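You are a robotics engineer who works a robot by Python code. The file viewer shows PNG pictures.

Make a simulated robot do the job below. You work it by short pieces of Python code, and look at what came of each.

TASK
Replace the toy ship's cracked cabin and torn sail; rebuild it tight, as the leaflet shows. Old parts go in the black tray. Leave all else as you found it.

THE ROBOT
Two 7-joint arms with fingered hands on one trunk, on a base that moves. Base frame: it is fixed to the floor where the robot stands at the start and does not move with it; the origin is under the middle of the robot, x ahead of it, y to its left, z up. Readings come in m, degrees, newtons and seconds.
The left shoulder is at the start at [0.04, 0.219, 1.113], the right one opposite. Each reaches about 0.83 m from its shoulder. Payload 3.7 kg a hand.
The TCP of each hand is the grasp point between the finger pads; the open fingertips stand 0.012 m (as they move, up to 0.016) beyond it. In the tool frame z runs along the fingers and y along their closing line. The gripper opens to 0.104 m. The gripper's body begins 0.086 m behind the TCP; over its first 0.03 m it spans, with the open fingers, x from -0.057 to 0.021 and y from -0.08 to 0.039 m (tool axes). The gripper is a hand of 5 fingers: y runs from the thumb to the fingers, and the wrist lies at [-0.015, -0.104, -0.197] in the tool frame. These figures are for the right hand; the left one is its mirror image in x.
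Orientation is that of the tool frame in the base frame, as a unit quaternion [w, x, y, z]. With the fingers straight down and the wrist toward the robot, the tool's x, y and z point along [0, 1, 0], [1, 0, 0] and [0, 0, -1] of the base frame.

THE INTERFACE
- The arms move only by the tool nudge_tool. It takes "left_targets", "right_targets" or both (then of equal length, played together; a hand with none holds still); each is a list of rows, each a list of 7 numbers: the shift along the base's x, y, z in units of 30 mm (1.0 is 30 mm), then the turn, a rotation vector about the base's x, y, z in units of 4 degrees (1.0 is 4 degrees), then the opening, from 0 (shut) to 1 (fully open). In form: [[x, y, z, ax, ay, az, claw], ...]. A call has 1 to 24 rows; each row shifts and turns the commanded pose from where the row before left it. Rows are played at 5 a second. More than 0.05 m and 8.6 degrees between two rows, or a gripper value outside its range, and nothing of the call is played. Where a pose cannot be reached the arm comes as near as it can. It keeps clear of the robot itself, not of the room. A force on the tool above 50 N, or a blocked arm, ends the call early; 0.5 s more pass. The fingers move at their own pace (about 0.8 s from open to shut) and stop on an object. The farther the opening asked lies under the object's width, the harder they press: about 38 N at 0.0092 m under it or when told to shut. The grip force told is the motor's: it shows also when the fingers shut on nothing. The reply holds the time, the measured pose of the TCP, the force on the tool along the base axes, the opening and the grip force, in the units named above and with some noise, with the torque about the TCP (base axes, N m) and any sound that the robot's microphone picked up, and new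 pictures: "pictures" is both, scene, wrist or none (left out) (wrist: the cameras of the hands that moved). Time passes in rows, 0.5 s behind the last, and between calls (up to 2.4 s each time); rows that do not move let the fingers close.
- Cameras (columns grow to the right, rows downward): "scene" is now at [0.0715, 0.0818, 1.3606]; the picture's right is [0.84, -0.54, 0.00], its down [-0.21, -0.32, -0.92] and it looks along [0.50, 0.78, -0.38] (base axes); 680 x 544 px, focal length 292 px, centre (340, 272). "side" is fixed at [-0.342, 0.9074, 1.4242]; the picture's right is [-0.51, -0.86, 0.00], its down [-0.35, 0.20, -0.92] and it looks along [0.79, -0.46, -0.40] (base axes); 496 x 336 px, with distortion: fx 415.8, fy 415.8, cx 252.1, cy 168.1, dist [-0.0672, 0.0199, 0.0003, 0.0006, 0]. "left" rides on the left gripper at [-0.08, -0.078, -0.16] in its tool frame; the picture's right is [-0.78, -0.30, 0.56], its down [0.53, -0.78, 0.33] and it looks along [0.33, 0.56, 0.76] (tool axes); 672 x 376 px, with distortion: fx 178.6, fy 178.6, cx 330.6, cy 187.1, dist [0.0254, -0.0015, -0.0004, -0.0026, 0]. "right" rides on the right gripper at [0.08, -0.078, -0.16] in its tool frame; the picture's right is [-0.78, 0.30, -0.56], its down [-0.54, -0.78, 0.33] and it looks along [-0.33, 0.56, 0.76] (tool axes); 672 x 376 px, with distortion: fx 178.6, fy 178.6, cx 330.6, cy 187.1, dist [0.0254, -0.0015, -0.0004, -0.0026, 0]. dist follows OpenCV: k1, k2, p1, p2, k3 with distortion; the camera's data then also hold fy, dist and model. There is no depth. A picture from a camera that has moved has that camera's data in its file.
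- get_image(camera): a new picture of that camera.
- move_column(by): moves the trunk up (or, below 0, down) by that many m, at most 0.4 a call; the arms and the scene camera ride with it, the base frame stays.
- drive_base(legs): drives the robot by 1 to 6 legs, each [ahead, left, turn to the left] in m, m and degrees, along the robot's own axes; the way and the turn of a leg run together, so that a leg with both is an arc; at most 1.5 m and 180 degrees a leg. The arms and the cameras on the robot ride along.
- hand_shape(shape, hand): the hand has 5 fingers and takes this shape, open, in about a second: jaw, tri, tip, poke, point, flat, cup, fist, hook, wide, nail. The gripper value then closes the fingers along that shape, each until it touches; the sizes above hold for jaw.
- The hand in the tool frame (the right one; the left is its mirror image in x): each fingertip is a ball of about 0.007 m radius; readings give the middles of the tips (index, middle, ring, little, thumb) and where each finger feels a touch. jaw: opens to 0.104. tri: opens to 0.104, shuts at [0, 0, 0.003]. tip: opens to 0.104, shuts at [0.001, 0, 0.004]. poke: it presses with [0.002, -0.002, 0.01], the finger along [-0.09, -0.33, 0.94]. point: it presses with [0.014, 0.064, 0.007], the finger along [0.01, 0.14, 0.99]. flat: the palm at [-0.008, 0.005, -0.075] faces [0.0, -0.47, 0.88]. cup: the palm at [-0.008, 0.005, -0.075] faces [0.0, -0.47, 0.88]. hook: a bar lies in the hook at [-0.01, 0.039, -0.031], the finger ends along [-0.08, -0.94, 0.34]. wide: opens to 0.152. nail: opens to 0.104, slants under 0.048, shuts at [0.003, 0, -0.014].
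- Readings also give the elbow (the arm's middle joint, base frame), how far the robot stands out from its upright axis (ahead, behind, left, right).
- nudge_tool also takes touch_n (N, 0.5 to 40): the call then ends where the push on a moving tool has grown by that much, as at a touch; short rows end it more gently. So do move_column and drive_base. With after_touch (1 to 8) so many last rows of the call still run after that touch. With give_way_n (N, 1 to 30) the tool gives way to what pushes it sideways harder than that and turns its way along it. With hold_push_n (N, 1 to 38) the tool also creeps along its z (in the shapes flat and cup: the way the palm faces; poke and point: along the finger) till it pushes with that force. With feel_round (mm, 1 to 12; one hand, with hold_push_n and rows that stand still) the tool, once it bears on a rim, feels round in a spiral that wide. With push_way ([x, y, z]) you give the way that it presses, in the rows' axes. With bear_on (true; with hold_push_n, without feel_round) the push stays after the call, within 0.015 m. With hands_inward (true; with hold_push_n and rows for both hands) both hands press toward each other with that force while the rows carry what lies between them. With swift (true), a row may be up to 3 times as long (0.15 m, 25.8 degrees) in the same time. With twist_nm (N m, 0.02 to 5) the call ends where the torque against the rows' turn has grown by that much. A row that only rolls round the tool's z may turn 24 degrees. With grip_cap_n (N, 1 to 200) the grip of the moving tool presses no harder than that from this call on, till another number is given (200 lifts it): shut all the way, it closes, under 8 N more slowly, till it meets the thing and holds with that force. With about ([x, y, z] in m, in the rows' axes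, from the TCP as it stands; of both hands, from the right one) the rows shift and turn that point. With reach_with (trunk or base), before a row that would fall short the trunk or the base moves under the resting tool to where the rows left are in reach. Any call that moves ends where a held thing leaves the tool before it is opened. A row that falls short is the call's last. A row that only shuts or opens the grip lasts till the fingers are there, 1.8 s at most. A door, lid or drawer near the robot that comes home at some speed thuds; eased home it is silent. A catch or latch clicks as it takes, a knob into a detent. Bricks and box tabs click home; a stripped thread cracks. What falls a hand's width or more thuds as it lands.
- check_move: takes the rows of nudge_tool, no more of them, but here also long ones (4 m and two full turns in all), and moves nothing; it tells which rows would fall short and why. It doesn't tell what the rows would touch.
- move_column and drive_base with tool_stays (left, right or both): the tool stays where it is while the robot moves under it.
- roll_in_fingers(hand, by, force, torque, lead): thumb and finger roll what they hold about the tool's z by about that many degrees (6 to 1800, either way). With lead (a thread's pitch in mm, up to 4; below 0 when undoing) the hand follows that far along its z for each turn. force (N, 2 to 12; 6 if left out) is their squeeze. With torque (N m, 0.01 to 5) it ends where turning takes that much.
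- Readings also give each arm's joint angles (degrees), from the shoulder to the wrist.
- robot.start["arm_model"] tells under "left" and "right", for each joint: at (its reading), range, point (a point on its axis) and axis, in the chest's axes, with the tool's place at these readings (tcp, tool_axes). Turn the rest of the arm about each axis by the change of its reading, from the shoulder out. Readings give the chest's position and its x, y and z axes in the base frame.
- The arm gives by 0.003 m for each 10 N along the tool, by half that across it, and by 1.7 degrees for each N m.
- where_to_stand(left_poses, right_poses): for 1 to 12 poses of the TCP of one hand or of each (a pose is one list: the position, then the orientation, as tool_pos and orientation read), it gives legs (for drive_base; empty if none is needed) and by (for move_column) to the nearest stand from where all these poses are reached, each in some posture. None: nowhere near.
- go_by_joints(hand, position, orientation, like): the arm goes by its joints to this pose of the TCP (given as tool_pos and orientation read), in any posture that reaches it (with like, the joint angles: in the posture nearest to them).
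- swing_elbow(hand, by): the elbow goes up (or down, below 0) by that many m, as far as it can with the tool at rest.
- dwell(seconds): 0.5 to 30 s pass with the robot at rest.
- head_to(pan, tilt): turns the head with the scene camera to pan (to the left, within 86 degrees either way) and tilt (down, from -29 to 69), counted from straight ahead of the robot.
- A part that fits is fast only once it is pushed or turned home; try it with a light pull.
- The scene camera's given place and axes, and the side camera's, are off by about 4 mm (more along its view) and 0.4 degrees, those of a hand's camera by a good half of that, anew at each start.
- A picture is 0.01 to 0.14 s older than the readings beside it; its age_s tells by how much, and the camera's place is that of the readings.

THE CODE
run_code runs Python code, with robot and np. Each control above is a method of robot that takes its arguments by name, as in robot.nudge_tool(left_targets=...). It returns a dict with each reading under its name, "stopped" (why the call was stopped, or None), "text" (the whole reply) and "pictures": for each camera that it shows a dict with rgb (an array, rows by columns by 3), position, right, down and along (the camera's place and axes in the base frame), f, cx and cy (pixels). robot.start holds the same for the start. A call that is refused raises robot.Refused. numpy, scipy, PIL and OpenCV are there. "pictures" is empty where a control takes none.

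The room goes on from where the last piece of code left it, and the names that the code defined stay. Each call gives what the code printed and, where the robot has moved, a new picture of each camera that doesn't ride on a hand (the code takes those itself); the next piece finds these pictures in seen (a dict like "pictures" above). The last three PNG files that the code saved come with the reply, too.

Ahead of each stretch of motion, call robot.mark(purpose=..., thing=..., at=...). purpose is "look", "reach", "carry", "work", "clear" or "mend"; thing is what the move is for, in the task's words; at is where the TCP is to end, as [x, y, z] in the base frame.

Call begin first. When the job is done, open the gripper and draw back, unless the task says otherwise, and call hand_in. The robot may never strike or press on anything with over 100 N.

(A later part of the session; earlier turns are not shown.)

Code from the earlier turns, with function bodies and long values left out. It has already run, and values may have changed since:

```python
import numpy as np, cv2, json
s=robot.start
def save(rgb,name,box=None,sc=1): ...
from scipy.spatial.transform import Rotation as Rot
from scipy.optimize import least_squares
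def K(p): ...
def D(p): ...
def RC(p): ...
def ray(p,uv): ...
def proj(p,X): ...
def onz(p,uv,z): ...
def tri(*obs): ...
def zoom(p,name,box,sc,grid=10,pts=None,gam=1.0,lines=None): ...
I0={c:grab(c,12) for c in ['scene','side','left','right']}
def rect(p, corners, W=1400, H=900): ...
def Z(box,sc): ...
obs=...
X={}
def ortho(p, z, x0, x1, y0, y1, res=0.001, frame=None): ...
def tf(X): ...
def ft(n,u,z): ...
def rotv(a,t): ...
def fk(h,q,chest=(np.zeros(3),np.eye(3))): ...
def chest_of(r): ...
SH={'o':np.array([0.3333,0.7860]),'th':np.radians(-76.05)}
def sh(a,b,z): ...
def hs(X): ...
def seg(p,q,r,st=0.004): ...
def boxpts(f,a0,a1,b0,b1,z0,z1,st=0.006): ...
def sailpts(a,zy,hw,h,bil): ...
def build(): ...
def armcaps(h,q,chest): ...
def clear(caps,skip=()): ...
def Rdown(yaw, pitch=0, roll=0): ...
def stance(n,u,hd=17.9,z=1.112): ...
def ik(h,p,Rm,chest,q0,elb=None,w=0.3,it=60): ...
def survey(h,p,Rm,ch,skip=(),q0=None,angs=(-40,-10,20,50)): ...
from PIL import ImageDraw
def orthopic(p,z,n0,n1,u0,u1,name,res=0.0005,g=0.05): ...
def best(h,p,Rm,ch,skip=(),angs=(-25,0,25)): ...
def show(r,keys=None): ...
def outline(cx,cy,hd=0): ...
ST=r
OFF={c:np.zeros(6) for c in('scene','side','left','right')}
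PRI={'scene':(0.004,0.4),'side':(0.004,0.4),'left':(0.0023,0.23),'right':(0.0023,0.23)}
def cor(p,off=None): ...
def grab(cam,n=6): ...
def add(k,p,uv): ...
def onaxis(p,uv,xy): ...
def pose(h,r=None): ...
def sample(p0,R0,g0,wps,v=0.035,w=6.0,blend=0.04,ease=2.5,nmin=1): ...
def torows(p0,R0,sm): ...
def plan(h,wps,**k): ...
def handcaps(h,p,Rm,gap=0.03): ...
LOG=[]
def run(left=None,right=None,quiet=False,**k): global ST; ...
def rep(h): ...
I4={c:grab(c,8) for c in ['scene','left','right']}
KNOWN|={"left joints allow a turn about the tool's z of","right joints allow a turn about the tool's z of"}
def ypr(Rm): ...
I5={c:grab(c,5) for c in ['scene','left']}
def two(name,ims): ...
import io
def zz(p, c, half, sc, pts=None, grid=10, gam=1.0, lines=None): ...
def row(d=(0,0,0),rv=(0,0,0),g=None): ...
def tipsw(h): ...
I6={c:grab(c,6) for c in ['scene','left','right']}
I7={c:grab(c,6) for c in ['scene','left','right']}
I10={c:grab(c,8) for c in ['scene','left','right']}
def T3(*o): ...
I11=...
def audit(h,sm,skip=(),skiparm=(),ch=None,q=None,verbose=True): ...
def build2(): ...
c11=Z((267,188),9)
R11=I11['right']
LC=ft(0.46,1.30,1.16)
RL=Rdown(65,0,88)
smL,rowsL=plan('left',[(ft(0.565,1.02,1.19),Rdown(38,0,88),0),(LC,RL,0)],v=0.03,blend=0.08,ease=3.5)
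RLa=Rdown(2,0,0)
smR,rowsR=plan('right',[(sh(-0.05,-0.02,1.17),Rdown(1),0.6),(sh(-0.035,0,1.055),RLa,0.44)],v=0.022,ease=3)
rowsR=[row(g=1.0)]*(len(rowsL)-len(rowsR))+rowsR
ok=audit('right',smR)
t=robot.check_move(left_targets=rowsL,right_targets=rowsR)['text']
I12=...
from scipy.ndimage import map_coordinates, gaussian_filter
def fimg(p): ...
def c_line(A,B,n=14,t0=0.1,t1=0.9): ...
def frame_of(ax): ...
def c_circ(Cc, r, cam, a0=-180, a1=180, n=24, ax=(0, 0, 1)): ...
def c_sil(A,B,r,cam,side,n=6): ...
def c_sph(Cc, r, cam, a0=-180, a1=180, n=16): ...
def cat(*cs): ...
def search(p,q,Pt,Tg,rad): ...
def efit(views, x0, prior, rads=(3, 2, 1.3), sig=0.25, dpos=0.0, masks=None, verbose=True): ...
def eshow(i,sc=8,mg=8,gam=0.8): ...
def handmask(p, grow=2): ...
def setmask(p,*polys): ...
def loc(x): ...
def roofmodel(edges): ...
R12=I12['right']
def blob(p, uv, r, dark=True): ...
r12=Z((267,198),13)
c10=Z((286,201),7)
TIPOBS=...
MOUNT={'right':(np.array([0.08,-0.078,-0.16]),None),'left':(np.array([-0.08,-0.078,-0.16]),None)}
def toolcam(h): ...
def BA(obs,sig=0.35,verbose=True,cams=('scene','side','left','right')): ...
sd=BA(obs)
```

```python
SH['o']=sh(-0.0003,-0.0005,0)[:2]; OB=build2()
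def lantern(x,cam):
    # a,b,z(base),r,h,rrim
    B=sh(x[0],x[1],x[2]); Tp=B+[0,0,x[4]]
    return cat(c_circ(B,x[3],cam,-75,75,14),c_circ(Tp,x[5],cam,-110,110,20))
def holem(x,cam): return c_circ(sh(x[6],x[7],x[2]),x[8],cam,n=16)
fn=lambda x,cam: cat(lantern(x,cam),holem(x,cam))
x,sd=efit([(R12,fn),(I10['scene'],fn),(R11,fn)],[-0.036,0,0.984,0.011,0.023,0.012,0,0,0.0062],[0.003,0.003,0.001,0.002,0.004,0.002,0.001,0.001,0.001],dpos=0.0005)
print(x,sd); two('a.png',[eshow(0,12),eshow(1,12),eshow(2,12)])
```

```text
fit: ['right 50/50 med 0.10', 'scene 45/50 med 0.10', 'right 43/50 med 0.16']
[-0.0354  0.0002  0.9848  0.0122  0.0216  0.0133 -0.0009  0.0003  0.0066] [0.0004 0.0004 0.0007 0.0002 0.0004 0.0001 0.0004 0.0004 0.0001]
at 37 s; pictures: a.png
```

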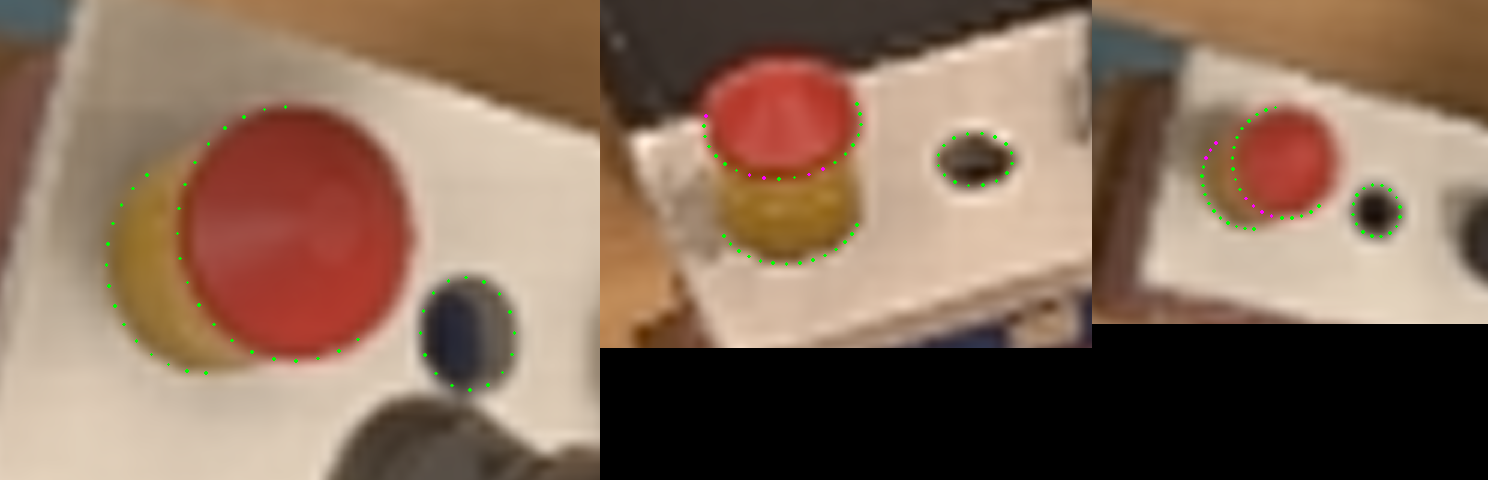

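```python
def tcp_from(q,h):
    tc=cor(toolcam(h)); Rt=RC(q).T@RC(tc); return q['position']-Rt@tc['position'],Rt
def setpose(h,p,Rm=None):
    ST[h+'_tool_pos']=np.array(p)
    if Rm is not None:
        x,y,z,w=Rot.from_matrix(Rm).as_quat(); ST[h+'_orientation']=[w,x,y,z]
pe,Re=tcp_from(efit.cams[0],'right'); print(pe,ST['right_tool_pos'],ypr(Re))
setpose('right',0.7*pe+0.3*np.array(ST['right_tool_pos']),Re)
LANT=dict(a=-0.0354,b=0.0002)
RLa=Rdown(2); pg=sh(-0.0354,0.0002,0.9985)-RLa@np.array([-0.0005,0.001,0])
sm,rows=plan('right',[(pg+[0,0,0.025],RLa,0.42),(pg,RLa,0.36)],v=0.014,ease=2,blend=0.01)
audit('right',sm,skip=('lantern','dowels'))
run(right=rows); print(pg)
r=run(right=[row(g=0.0)]*3,grip_cap_n=14)
def holdinfo(h):
    print('  tips',[ST[h+'_fingertips'][i] for i in(0,1,4)],'touch',ST.get(h+'_touch'),'meanF',ST.get(h+'_mean force'))
KNOWN|={h+k for h in('left','right') for k in('_touch','_mean force')}
holdinfo('right')
I13={c:grab(c,8) for c in ['scene','right']}; LANT['seat']=(pose('right'),I13)
two('a.png',[zz(I13['right'],sh(-0.03,0,0.99),(45,40),8),zz(I13['scene'],sh(-0.02,0,0.99),(40,40),8)])
```

```text
[0.3254 0.817  1.0567] [0.3244, 0.8172, 1.057] [ 2.06 -0.01  0.12]
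right 7 rows; hand (0.001, 'index', 'cabins', 6) arm (0.087, 'fore2', 'main', 6) ikerr 0.0000 q [ 100   21 -104  100 -120   71  -95] margin [65 44 43 44 44 40 72] elbow [0.29 0.46 1.25]
right t 39.1 p [0.3238 0.8177 0.9982] ship [-0.036  -0.0017  0.9982] ypr [ 2.11  0.01 -0.32] F [0.2, 0.0, 0.5] T [0.01, 0.0, 0.05] gap 0.039 grip 0.1 q [100.0, 22.3, -103.8, 100.9, -120.4, 71.3, -95.1] elb [0.288 0.457 1.252]
  extra {'left_touch': [[-0.0162, 0.0131, -0.0174], None, None, None, None]}
[0.3248 0.818  0.9985]
right t 41.2 p [0.3241 0.8178 0.9983] ship [-0.036  -0.0014  0.9983] ypr [ 2.11  0.09 -0.4 ] F [1.4, 0.9, -0.3] T [-0.02, 0.01, -0.04] gap 0.0192 grip 11.8 q [100.1, 22.3, -103.8, 100.9, -120.4, 71.3, -95.1] elb [0.288 0.457 1.252]
  extra {'left_mean force': [-0.02, -0.12, -0.31], 'left_touch': [[-0.0161, 0.0125, -0.0178], None, None, None, None], 'right_mean force': [0.62, -0.04, 0.0], 'right_touch': [[0.0066, 0.0113, 0.0037], [-0.0065, 0.0113, 0.0029], None, None, [0.0006, -0.012, 0.001]]}
  tips [[0.0094, 0.0152, 0.0039], [-0.0106, 0.0151, 0.0031], [-0.0001, -0.0166, 0.0023]] touch [[0.0066, 0.0113, 0.0037], [-0.0065, 0.0113, 0.0029], None, None, [0.0006, -0.012, 0.001]] meanF [0.62, -0.04, 0.0]
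right box (281, 181) sc 8
scene box (283, 246) sc 8
at 41 s; pictures: scene, side, a.png
```

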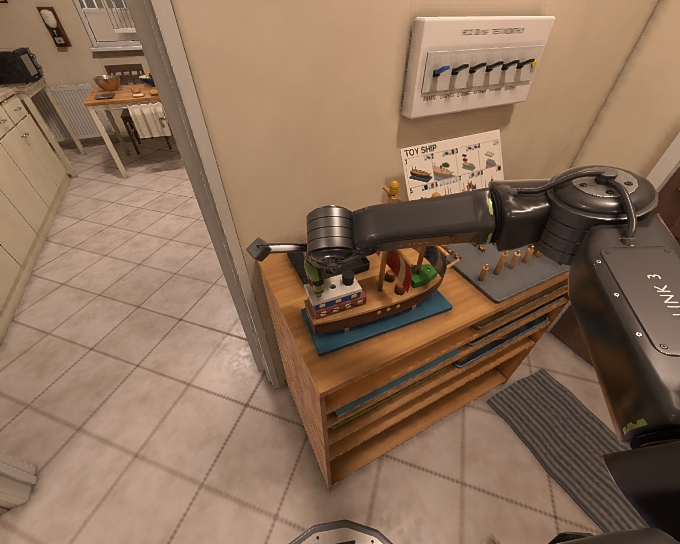

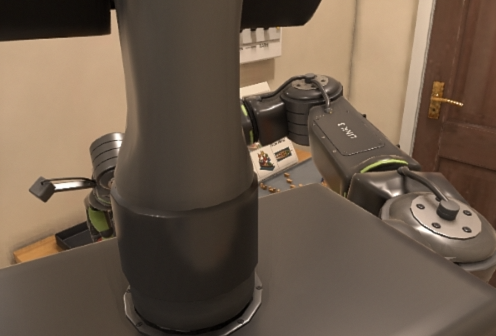

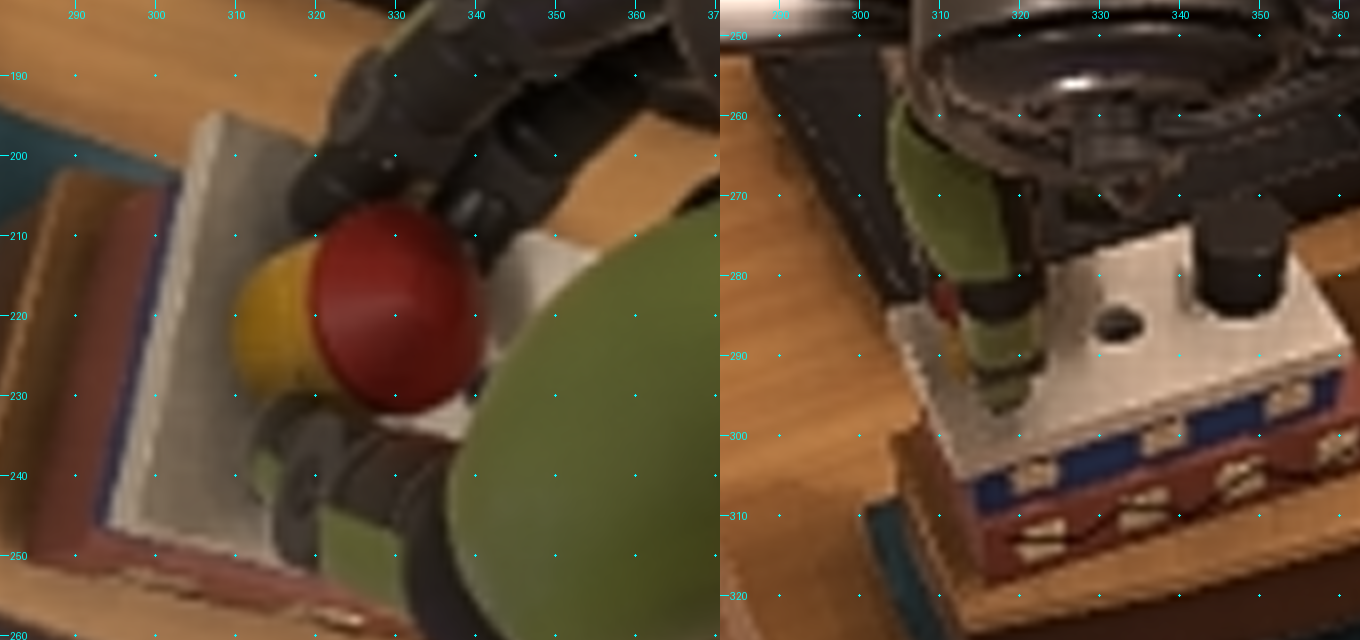

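```python
robot.mark(purpose='work',thing='lantern on the cabin roof',at=[float(v) for v in pg+[0,0,0.035]])
r=run(right=[row((0,0,d),g=0) for d in (0.002,0.003,0.004,0.005,0.005,0.005,0.005,0.004,0.002)],touch_n=18); holdinfo('right')
I14={c:grab(c,8) for c in ['scene','right']}; LANT['up']=(pose('right'),I14)
two('a.png',[zz(I14['right'],pose('right')[0]-[0,0,0.02],(45,40),8),zz(I14['scene'],sh(-0.02,0,0.99),(40,40),8)])
```

```text
right t 43.5 p [0.3252 0.8137 1.0317] ship [-0.0318 -0.0013  1.0317] ypr [ 1.78 -0.16 -0.16] F [1.5, -3.9, -13.8] T [0.04, -0.03, 0.04] gap 0.0162 grip 14.2 q [103.9, 22.6, -102.5, 100.9, -115.8, 72.9, -97.2] elb [0.283 0.452 1.273]
  tips [[0.008, 0.0155, 0.0036], [-0.0099, 0.0163, 0.0033], [-0.0013, -0.0171, 0.0033]] touch [[0.0056, 0.0121, 0.0041], [-0.0078, 0.0127, 0.0028], None, None, [-0.0007, -0.0117, 0.0003]] meanF None
right box (272, 184) sc 8
scene box (283, 247) sc 8
at 44 s; pictures: scene, side, a.png
```

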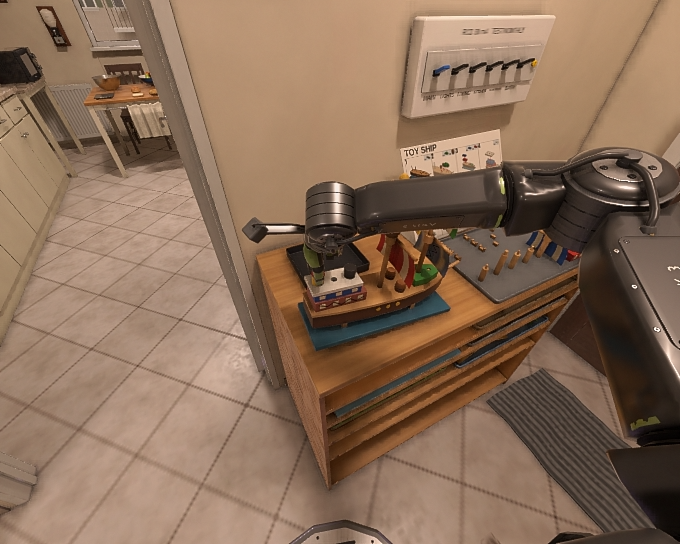

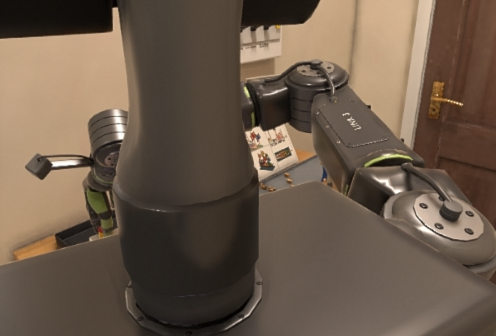

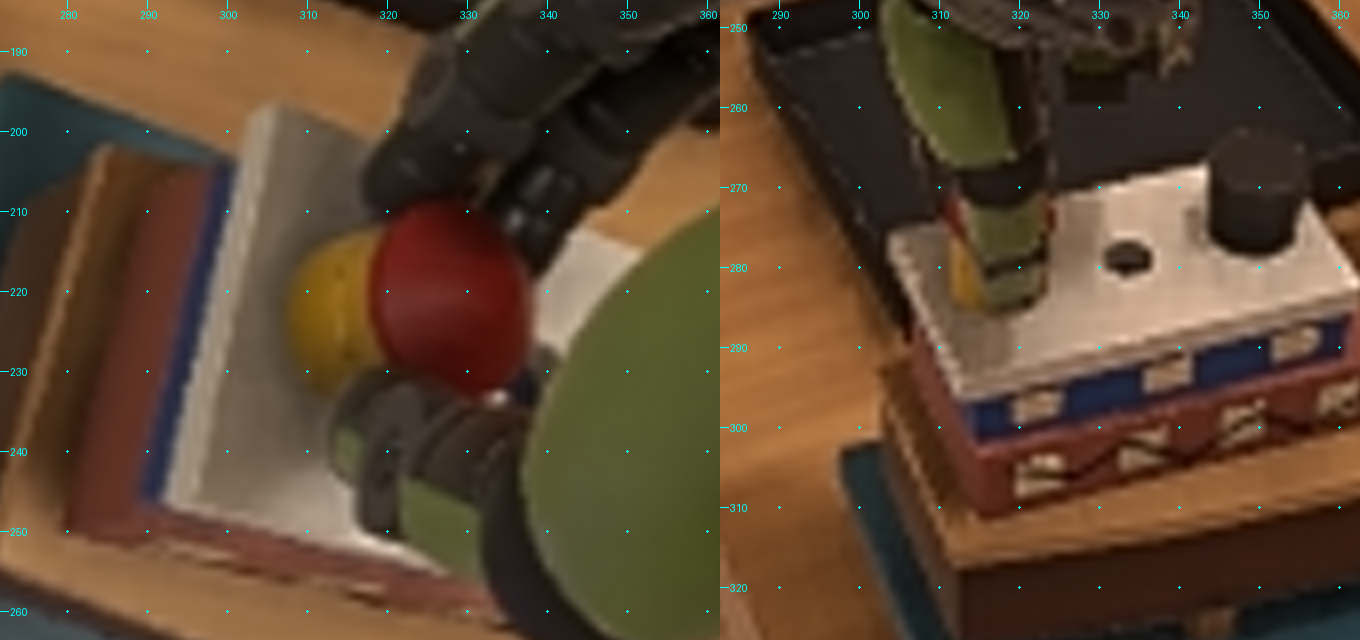

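```python
robot.mark(purpose='mend',thing='toy ship, set back down',at=[float(v) for v in pg+[0,0,0.005]])
r=run(right=[row((0,0,-d),g=0) for d in (0.002,0.004,0.005,0.005,0.004,0.003,0.002,0.002,0.0015,0.001)]+[row(g=0)]*2,grip_cap_n=22); holdinfo('right')
I15={c:grab(c,8) for c in ['scene','right']}
two('a.png',[zz(I15['right'],pose('right')[0]-[0,0,0.02],(45,40),8),zz(I15['scene'],sh(0.1,0,0.93),(90,60),5,[X[k] for k in ('pl_ss','pl_bs','roof_ss','roof_bs','hole','greenhole','sprit')])])
```

```text
right t 46.2 p [0.324  0.8181 1.0077] ship [-0.0364 -0.0014  1.0077] ypr [ 2.11  0.25 -0.56] F [-1.9, 4.5, -6.9] T [-0.03, -0.11, -0.03] gap 0.015 grip 21.8 q [101.3, 22.2, -104.0, 101.2, -119.4, 71.1, -95.0] elb [0.287 0.455 1.26 ]
  tips [[0.008, 0.0155, 0.0036], [-0.0091, 0.0134, 0.0033], [0.0041, -0.0167, 0.0035]] touch [[0.0069, 0.0111, 0.0032], [-0.0068, 0.0099, 0.0057], None, None, [0.0023, -0.013, 0.001]] meanF [-1.39, 4.0, -5.82]
right box (272, 185) sc 8
scene box (282, 231) sc 5
at 46 s; pictures: scene, side, a.png
```

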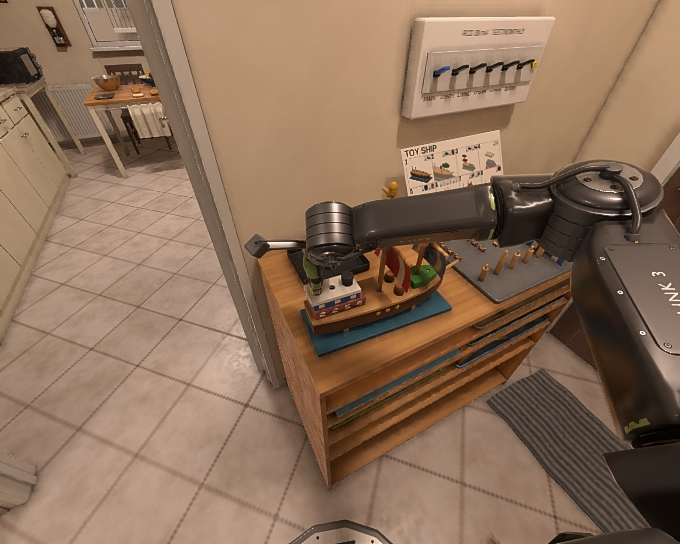

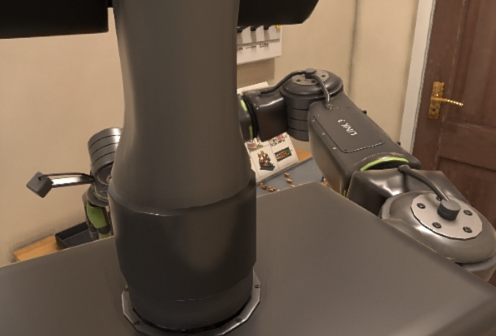

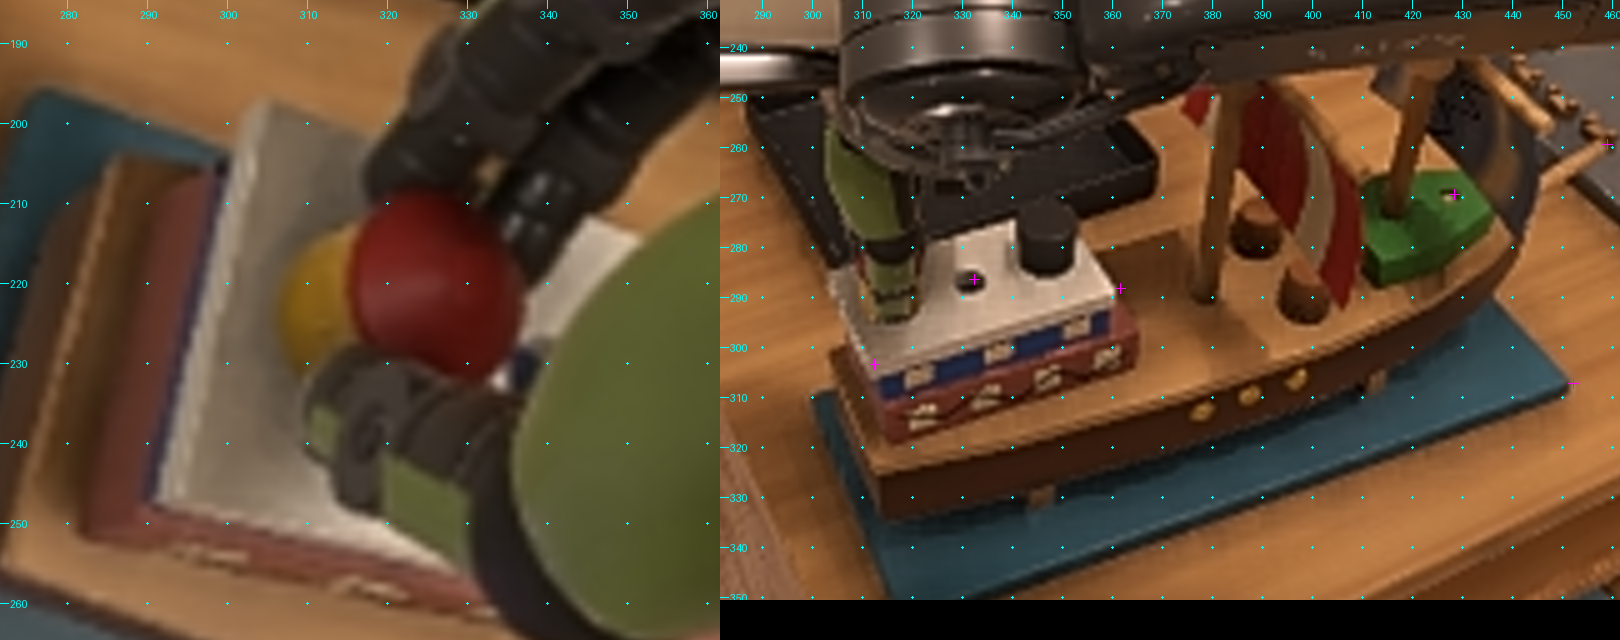

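```python
robot.mark(purpose='work',thing='lantern on the cabin roof',at=[float(v) for v in pg+[0,0,0.012]])
r=run(right=[row((-0.0002,0.0006,0.001),(0,0,2),0),row((0,0.0003,0.001),(0,0,4),0),row((0,0,0),(0,0,4),0),row((0,0,0),(0,0,4),0),row((0,0,0),(0,0,2),0),row(g=0),row(g=0)]); holdinfo('right')
I16={c:grab(c,8) for c in ['scene','right']}
two('a.png',[zz(I16['right'],pose('right')[0]-[0,0,0.02],(45,40),8),zz(I16['scene'],sh(0.1,0,0.93),(90,60),5,[X[k] for k in ('pl_ss','pl_bs','roof_ss','roof_bs','hole','greenhole','sprit')])])
```

```text
right t 47.7 p [0.3224 0.82   1.0081] ship [-0.0386 -0.0025  1.0081] ypr [17.82  0.3  -0.36] F [-2.3, 4.0, -9.1] T [0.0, -0.14, -0.05] gap 0.0146 grip 22.2 q [100.8, 26.5, -103.5, 101.8, -116.9, 60.8, -112.3] elb [0.268 0.437 1.256]
  tips [[0.008, 0.0155, 0.0036], [-0.0107, 0.014, 0.0043], [0.0001, -0.0171, 0.003]] touch [[0.0059, 0.0105, 0.0027], [-0.0069, 0.0114, 0.0056], None, None, [-0.0005, -0.0127, 0.0019]] meanF [-1.9, 3.22, -8.64]
right box (271, 185) sc 8
scene box (282, 231) sc 5
at 48 s; pictures: scene, side, a.png
```

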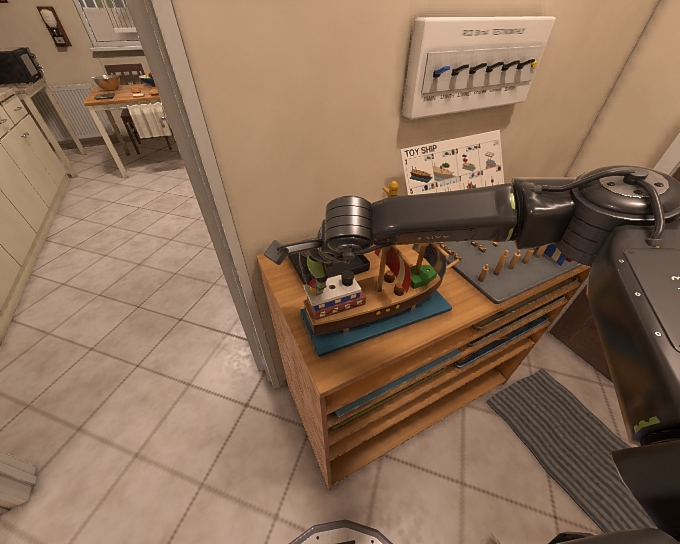

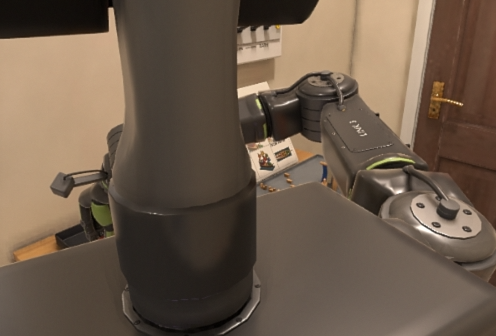

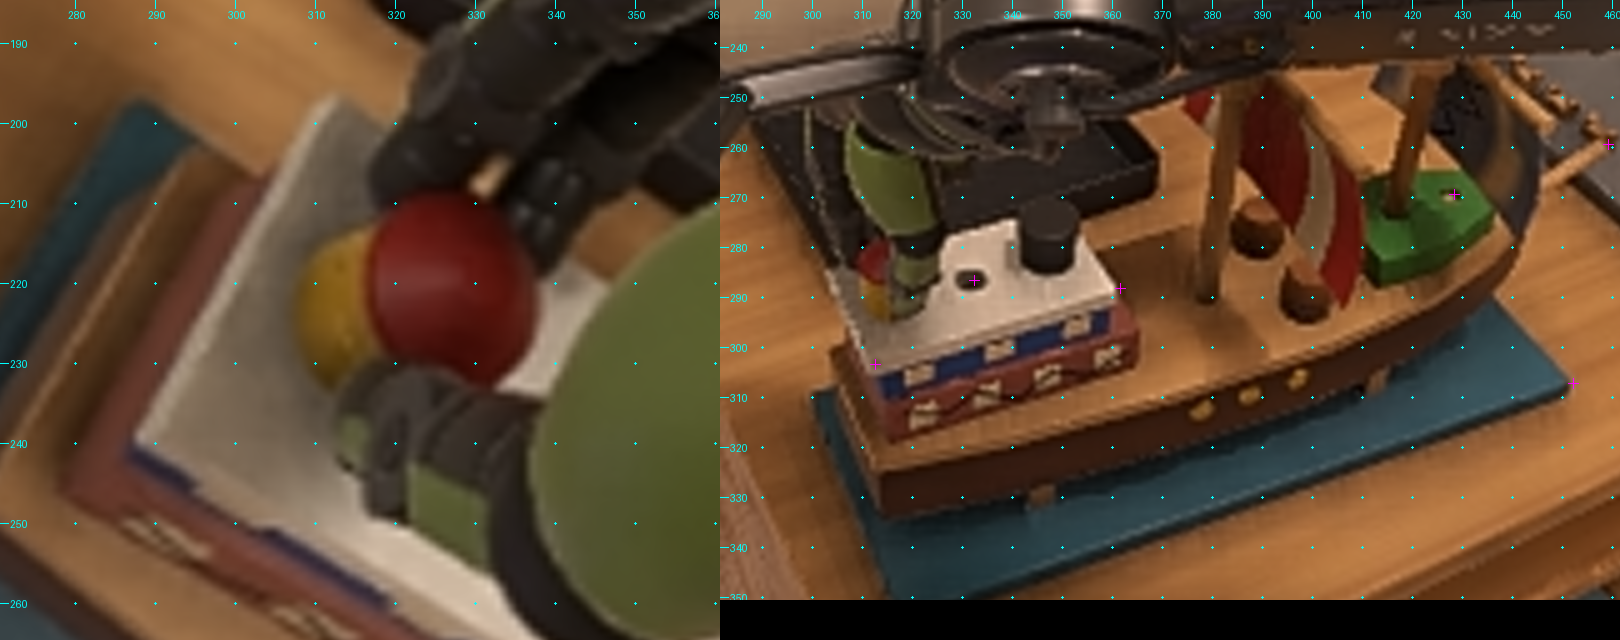

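```python
p0,R0=pose('right')
robot.mark(purpose='clear',thing='lantern on the cabin roof',at=[float(v) for v in sh(-0.04,-0.03,1.26)])
r=run(right=[row((-0.0002,0.0005,-0.002),g=0),row((-0.0002,0.0003,-0.0015),g=0),row(g=0.4)],quiet=True); rep('right')
sm,rows=plan('right',[(pose('right')[0]+[0,0,0.05],None,0.42,0.022),(sh(-0.03,-0.07,1.26),Rdown(5),0.45)],v=0.035)
if audit('right',sm,skip=('lantern','cabins','dowels')):
    run(right=rows)
    I17={c:grab(c,8) for c in ['scene','right']}
    KP=[X[k] for k in ('pl_ss','pl_bs','roof_ss','roof_bs','hole','greenhole','sprit','maincap','forecap')]
    two('a.png',[zz(I17['right'],sh(0.02,0,0.98),(45,40),7,KP),zz(I17['scene'],sh(0.1,0,0.97),(90,70),5,KP)])
```

```text
right t 49.6 p [0.3228 0.8199 1.0032] ship [-0.0384 -0.0021  1.0032] ypr [17.82 -0.04 -0.25] F [0.1, 0.0, 0.1] T [-0.02, -0.02, 0.04] gap 0.0424 grip 0.0 q [100.3, 26.2, -103.7, 101.3, -117.0, 60.7, -112.5] elb [0.271 0.44  1.252]
right 11 rows; hand (0.05, 'little', 'funnel', 0) arm (0.08, 'fore2', 'main', 0) ikerr 0.0000 q [ 128   26  -89   97  -88   88 -113] margin [42 49 44 41 48 27 57] elbow [0.22 0.46 1.38]
right t 52.9 p [0.2581 0.7951 1.2598] ship [-0.03   -0.0709  1.2598] ypr [5.27 0.16 0.01] F [0.0, -0.1, 0.7] T [0.0, 0.0, -0.01] gap 0.0452 grip 0.0 q [127.3, 26.7, -88.5, 97.8, -88.5, 88.4, -113.3] elb [0.217 0.456 1.38 ]
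right box (243, 182) sc 7
scene box (283, 208) sc 5
at 53 s; pictures: scene, side, a.png
```

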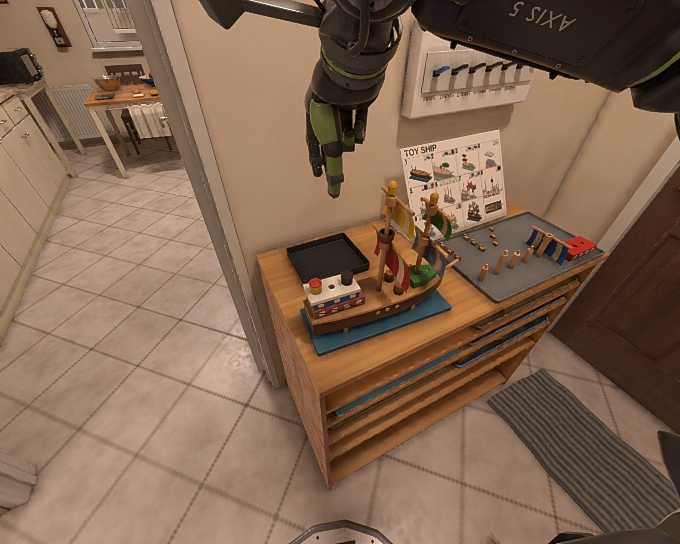

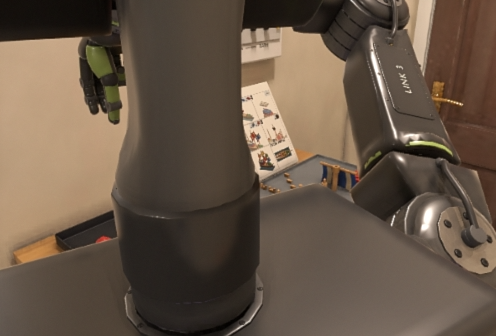

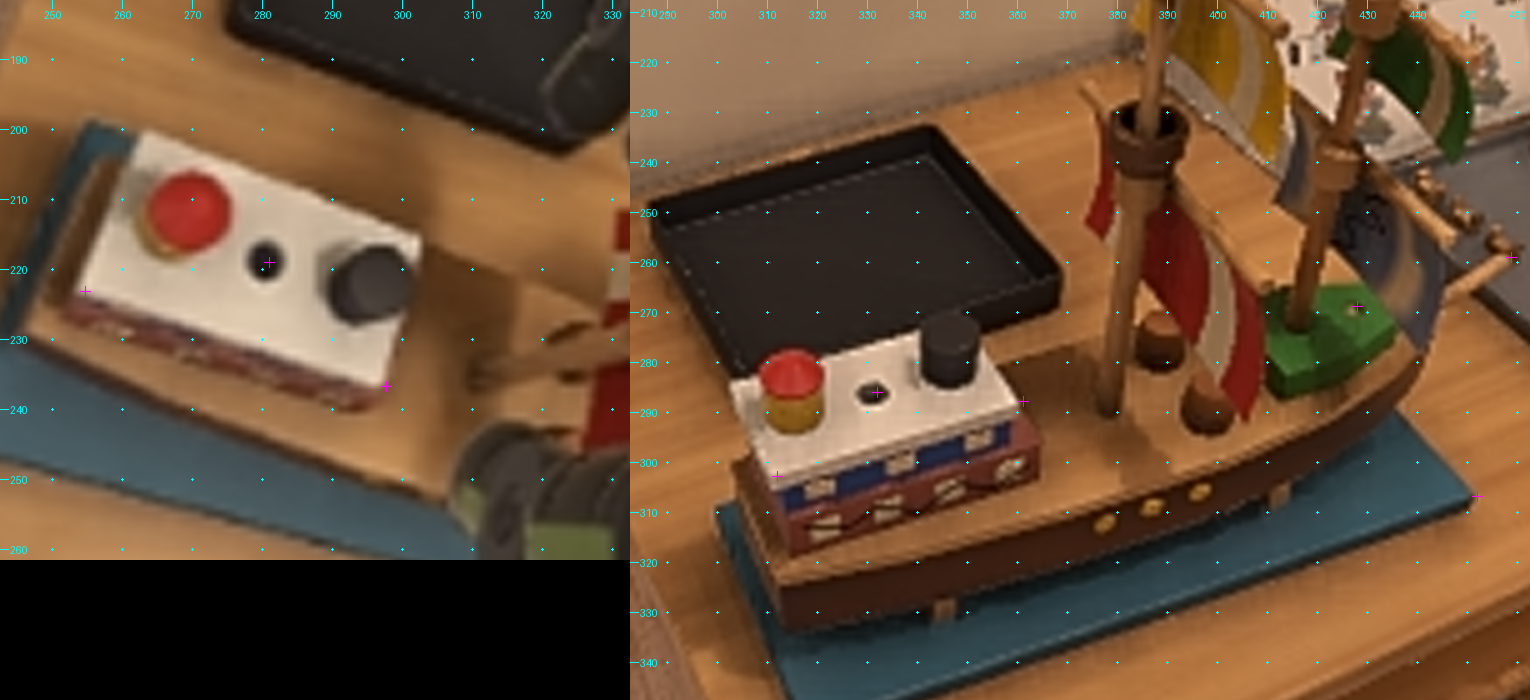

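```python
def base(): 
    b=ST['robot x, y, heading']; t=tf([b[0],b[1],0]); return np.array([t[0],t[1],b[2]])
def leg_to(n,u,hd=None):
    b=base(); d=ft(n-b[0],u-b[1],0); h=np.radians(b[2] if hd is None else hd)
    return [float(d[0]*np.cos(h)+d[1]*np.sin(h)),float(-d[0]*np.sin(h)+d[1]*np.cos(h)),0.]
def drive(legs,**k):
    global ST
    r=robot.drive_base(legs=legs,**k); ST=r; LOG.append(r); print('base',base(),'t',r['clock'],'stopped',r['stopped'],'stands',r['stands out'],{k:v for k,v in r.items() if k not in KNOWN}); return r
# model check of the left arm at the coming stance
ch=stance(0.0,0.0,17.9,1.202); HOLE2=X['h2'].copy(); print(tf(HOLE2))
for yw in (30,45):
    survey('left',HOLE2+[0,0,0.165],Rdown(yw,0,88),ch,('mizzen',),q0=np.array([30,30,-40,110,0,-40,130.]),angs=(-80,-55,-30))
robot.mark(purpose='carry',thing='rear mast, to stand in the new cabin for now',at=[float(v) for v in HOLE2+[0,0,0.165]])
drive([[0,0,17.9-float(base()[2])],leg_to(0.0,0.0,17.9)])
r=robot.head_to(pan=-12,tilt=42); ST=r
rep('left'); rep('right')
```

```text
[ 0.4854 -0.1483  0.8807]
   -80 [ 17  -1 -38 107   8 -32  92] 0.0 L 0.40 [0.15 0.2  0.9 ] (0.123, 'fore2', 'newsail')
   -55 [ 31  12 -55 107 -11 -33 130] 0.0 L 0.40 [0.21 0.27 0.94] (0.123, 'fore2', 'newsail')
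   -30 [ 49  20 -76 107 -25 -40 164] 0.0 L 0.40 [0.27 0.31 1.01] (0.123, 'fore2', 'newsail')
   hand (0.061, 'knuck', 'newsail')
   -80 [ 16  -3 -47 108 -31 -41 124] 0.0 L 0.39 [0.14 0.18 0.9 ] (0.139, 'fore2', 'newsail')
   -55 [ 32   8 -63 108 -34 -53 148] 0.0 L 0.39 [0.21 0.24 0.94] (0.139, 'fore2', 'newsail')
   -30 [ 51  13 -83 108 -31 -64 169] 0.0 L 0.39 [0.28 0.27 1.01] (0.134, 'upper', 'table')
   hand (0.062, 'knuck', 'newsail')
base [-0.0038  0.0092 17.3   ] t 58.7 stopped None stands [0.528, 0.315, 0.612, 0.402] {}
left t 59.7 p [0.0612 0.5879 1.1613] ship [ 0.1236 -0.312   1.1613] ypr [82.38 -0.3  87.91] F [0.2, -0.2, -0.4] T [-0.01, 0.01, 0.01] gap 0.0 grip 10.0 q [-47.6, 20.9, 85.9, 127.1, 104.3, -42.1, 54.4] elb [-0.175  0.359  1.01 ]
right t 59.7 p [0.4487 0.0992 1.2596] ship [ 0.6914 -0.0539  1.2596] ypr [22.84  0.19 -0.13] F [0.2, 0.4, -0.4] T [0.03, -0.02, 0.0] gap 0.0452 grip 0.1 q [127.2, 26.8, -88.5, 97.9, -88.5, 88.4, -113.2] elb [ 0.265 -0.337  1.384]
at 60 s; pictures: scene, side
```

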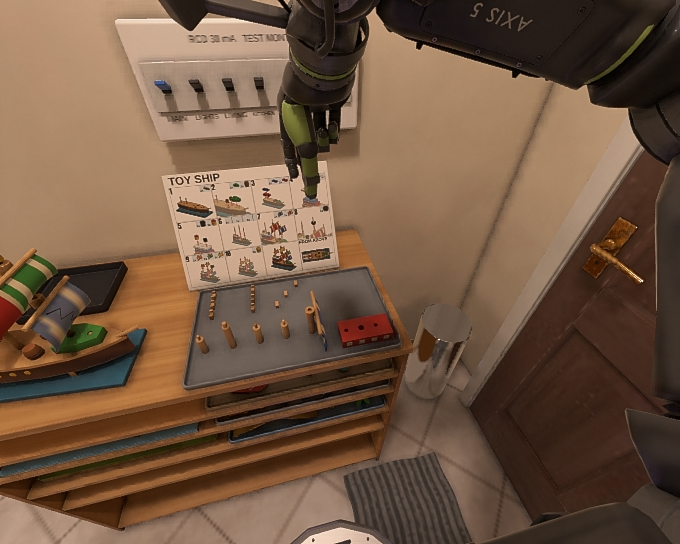

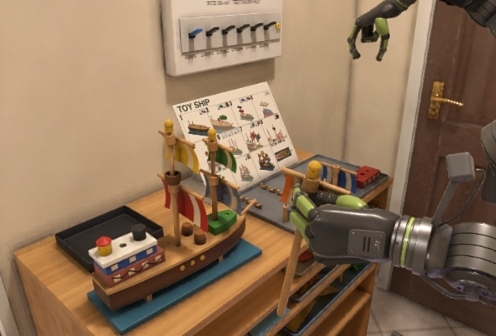

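```python
I18={c:grab(c,8) for c in ['scene','left','right','side']}
two('a.png',[zz(I18['scene'],X['h2'],(45,35),7,[X[k] for k in('h1','h2','h3','cab_c1','cab_c2','cab_c3','cab_c4','newsail')]),zz(I18['side'],(300,235),(45,85),4.5),zz(I18['left'],pose('left')[0],(55,65),4,gam=0.7)])
smL,rowsL=plan('left',[(ft(0.39,0.25,1.16),Rdown(58,0,88),0),(ft(0.45,-0.06,1.155),Rdown(38,0,88),0),(ft(0.462,-0.15,1.13),Rdown(34,0,88),0)],v=0.037,blend=0.08,ease=3.5)
audit('left',smL)
smR,rowsR=plan('right',[(ft(0.48,-0.27,1.14),Rdown(30),0.45),(ft(0.50,-0.295,0.915),Rdown(36),0.45)],v=0.035,blend=0.08,ease=3)
audit('right',smR)
```

```text
scene box (315, 291) sc 7
side box (255, 150) sc 4.5
left box (277, 154) sc 4
left 24 rows; hand (0.145, 'middle', 'green', 8) arm (0.157, 'upper', 'table', 10) ikerr 0.0405 q [ 12 -21 -31 117   1 -50  77] margin [17  2 62  2 60  5 95] elbow [0.11 0.1  0.92]
right 17 rows; hand (0.056, 'index', 'table', 16) arm (0.225, 'fore2', 'table', 16) ikerr 0.0000 q [  89   67 -106  105 -113   40 -150] margin [43 50 41 32 51 27 22] elbow [ 0.17 -0.5   1.2 ]
at 60 s; pictures: a.png
```

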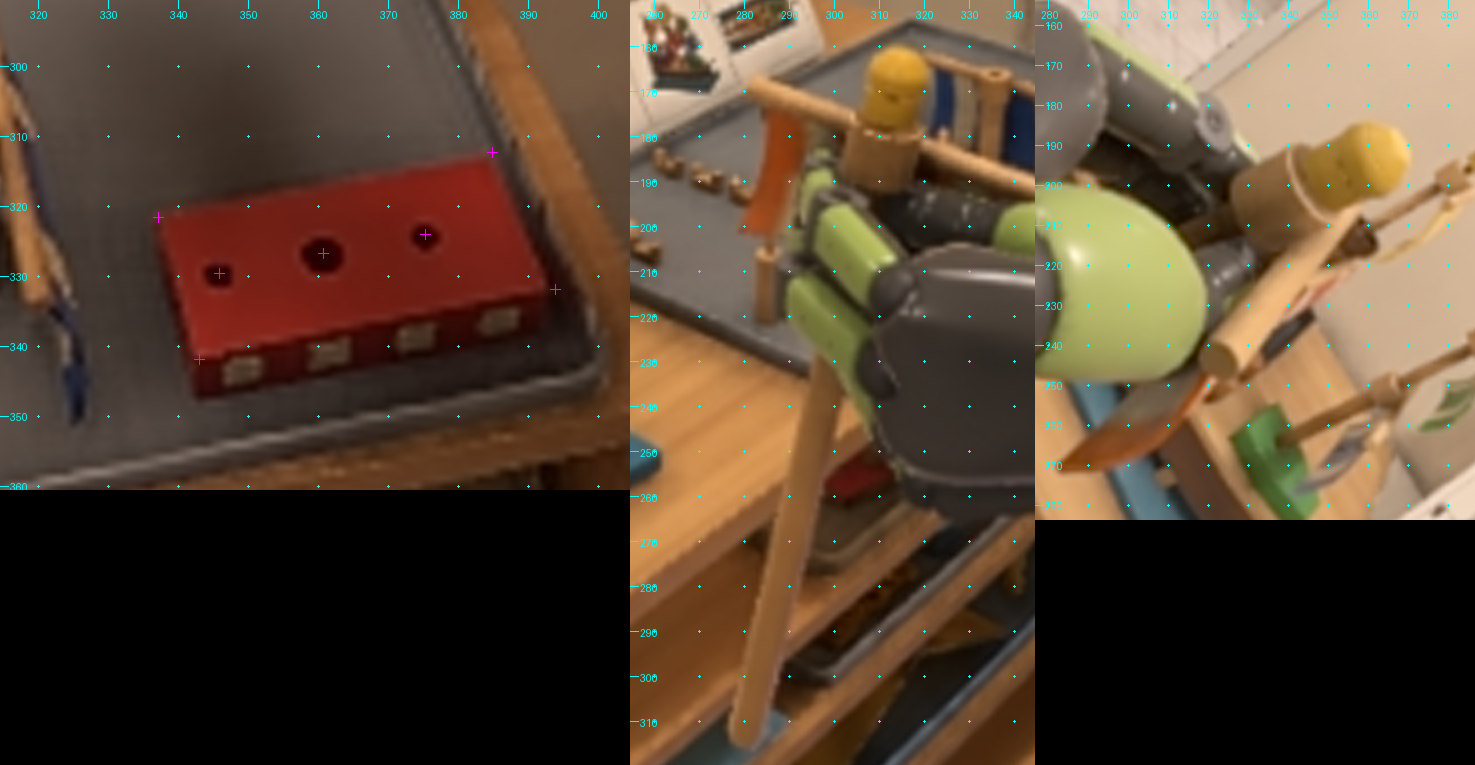

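```python
smL,rowsL=plan('left',[(ft(0.33,0.42,1.16),Rdown(50,0,88),0),(ft(0.425,0.24,1.16),Rdown(27,0,88),0),(ft(0.49,0.02,1.16),Rdown(25,0,88),0),(ft(0.465,-0.15,1.135),Rdown(32,0,88),0)],v=0.04,w=7,blend=0.07,ease=3)
ok=audit('left',smL)
rowsR2=rowsR+[row(g=0.45)]*(len(rowsL)-len(rowsR))
if len(rowsL)<=24:
    t=robot.check_move(left_targets=rowsL,right_targets=rowsR2)['text']; print(t[:300])
    if 'every row is in reach' in t and ok:
        run(left=rowsL,right=rowsR2)
        I19={c:grab(c,8) for c in ['scene','left','right','side']}
        c=HOLE2+[0,0,0.12]
        two('a.png',[zz(I19['scene'],c,(55,70),5),zz(I19['right'],HOLE2+[0,0,0.06],(85,70),5)])
```

```text
left 23 rows; hand (0.084, 'knuck', 'green', 9) arm (0.141, 'fore2', 'green', 12) ikerr 0.0000 q [ 29  -1 -44 116  -2 -50 109] margin [19 22 62 16 49 65 63] elbow [0.2  0.2  0.93]
every row is in reach
left fingertips at the last pose, as now bent (base frame): [[0.495, 0.001, 1.143], [0.488, 0.0, 1.125], [0.45, 0.055, 1.112], [0.446, 0.059, 1.101], [0.491, 0.002, 1.136]]
right fingertips at the last pose, as now bent (base frame): [[0.585, -0.102, 0.911], [0.596, -0.117, 0.9
left t 65.6 p [0.4896 0.0022 1.1338] ship [ 0.7954 -0.0377  1.1338] ypr [31.87 -0.31 87.95] F [-0.2, -0.4, -0.1] T [0.01, 0.02, 0.0] gap 0.0 grip 15.6 q [32.1, 2.8, -47.6, 117.0, -3.4, -51.3, 116.0] elb [0.218 0.224 0.943]
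right t 65.6 p [ 0.5657 -0.1286  0.9152] ship [0.9407 0.0046 0.9152] ypr [35.9   0.05 -0.15] F [0.3, 0.9, 0.3] T [0.03, 0.02, -0.01] gap 0.0452 grip 0.0 q [89.3, 67.5, -106.4, 105.6, -113.9, 40.0, -148.8] elb [ 0.171 -0.497  1.196]
scene box (307, 220) sc 5
right box (123, 20) sc 5
at 66 s; pictures: scene, side, a.png
```

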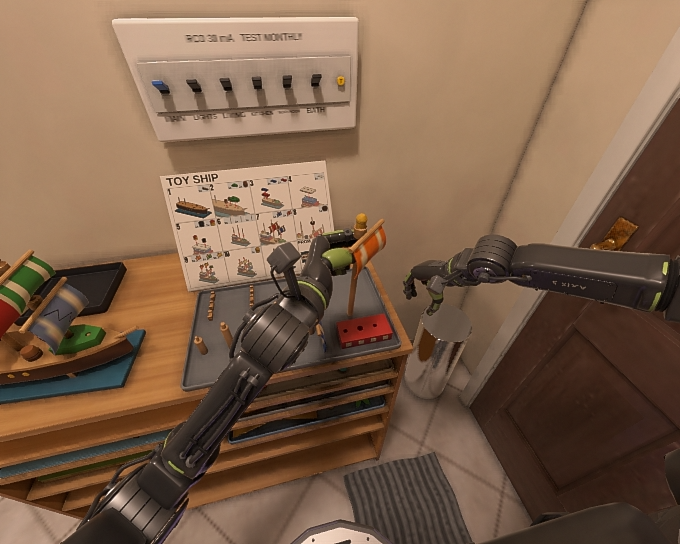

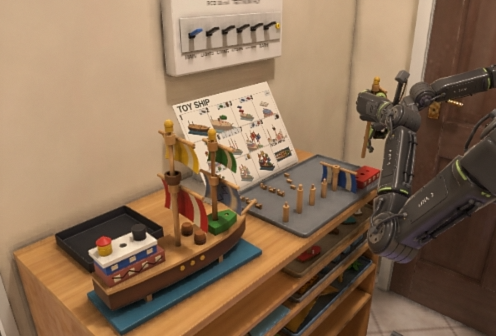

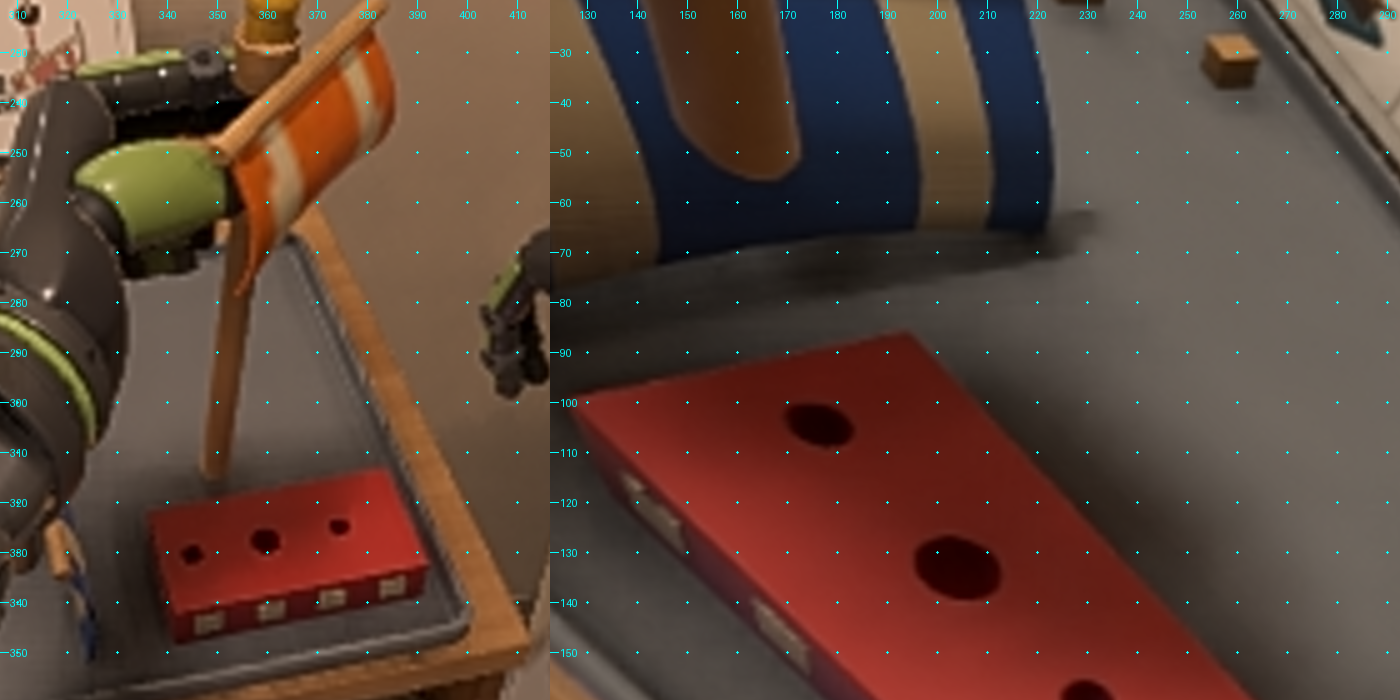

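```python
def body(x):
    # x: X,Y,Z, yaw(deg of forward axis), pitch, roll -> transform
    Rm=Rot.from_euler('ZYX',x[3:6],degrees=True).as_matrix(); o=np.array(x[:3]); return (lambda a,b,z: o+Rm@np.array([a,b,z])),Rm
def cabin_fn(edges='psafh',holes=(0,1,2),low='s',n=12):
    def fn(x,cam):
        T,Rm=body(x); sp,r1,r2,la,lf,hw,ht=x[6:13]; cs=[]
        if 'p' in edges: cs.append(c_line(T(-la,hw,0),T(lf,hw,0),n+4,.05,.95))
        if 's' in edges: cs.append(c_line(T(-la,-hw,0),T(lf,-hw,0),n+4,.05,.95))
        if 'a' in edges: cs.append(c_line(T(-la,-hw,0),T(-la,hw,0),n-2))
        if 'f' in edges: cs.append(c_line(T(lf,-hw,0),T(lf,hw,0),n-2))
        if 's' in low: cs.append(c_line(T(-la,-hw,-ht),T(lf,-hw,-ht),n,.05,.95))
        if 'a' in low: cs.append(c_line(T(-la,-hw,-ht),T(-la,hw,-ht),n-4))
        for i in holes: cs.append(c_circ(T((i-1)*sp,0,0),r2 if i==1 else r1,cam,n=12,ax=Rm[:,2]))
        return cat(*cs)
    return fn
x0=list(HOLE2)+[-72.1,0,0,0.035,0.0043,0.0066,0.054,0.069,0.03,0.024]
x,sd=efit([(I19['right'],cabin_fn()),(I19['scene'],cabin_fn()),(I18['scene'],cabin_fn()),(I18['right'],cabin_fn(low='')),(I0['right'],cabin_fn(low='')),(I0['left'],cabin_fn(low=''))],x0,[.003,.003,.003,2,.01,.01,.001,.001,.001,.003,.003,.002,.003],dpos=0.0006,rads=(4,3,2,1.3))
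print(x,sd,tf(x[:3]),np.round(efit.y[13:]*1000,1)); CAB=x.copy(); SH19=efit.y[13:19].copy()
two('a.png',[eshow(0,5),eshow(1,8)])
two('b.png',[zz(I19['side'],(370,118),(25,50),7),zz(I19['left'],pose('left')[0],(55,65),5,gam=0.7),zz(I19['scene'],(360,265),(35,60),6)])
```

```text
fit: ['right 92/100 med 0.12', 'scene 100/100 med 0.12', 'scene 98/100 med 0.08', 'right 85/88 med 0.08', 'right 84/88 med 0.09', 'left 86/88 med 0.11']
[  0.507    0.0084   0.8803 -72.1913  -0.0013  -0.0004   0.0351   0.0046   0.0068   0.0499   0.0677   0.0289   0.025 ] [0.0004 0.0003 0.0006 0.05   0.01   0.01   0.0001 0.     0.0001 0.0001 0.0001 0.0001 0.0002] [ 0.485  -0.1478  0.8803] [ 0.  -1.4  0.6  0.1  0.4 -0.2  0.1  0.3 -0.2 -0.3  0.1 -0.2 -0.2  0.4  0.1  0.3  0.2 -0.1]
side box (345, 68) sc 7
left box (275, 155) sc 5
scene box (325, 205) sc 6
at 66 s; pictures: a.png, b.png
```

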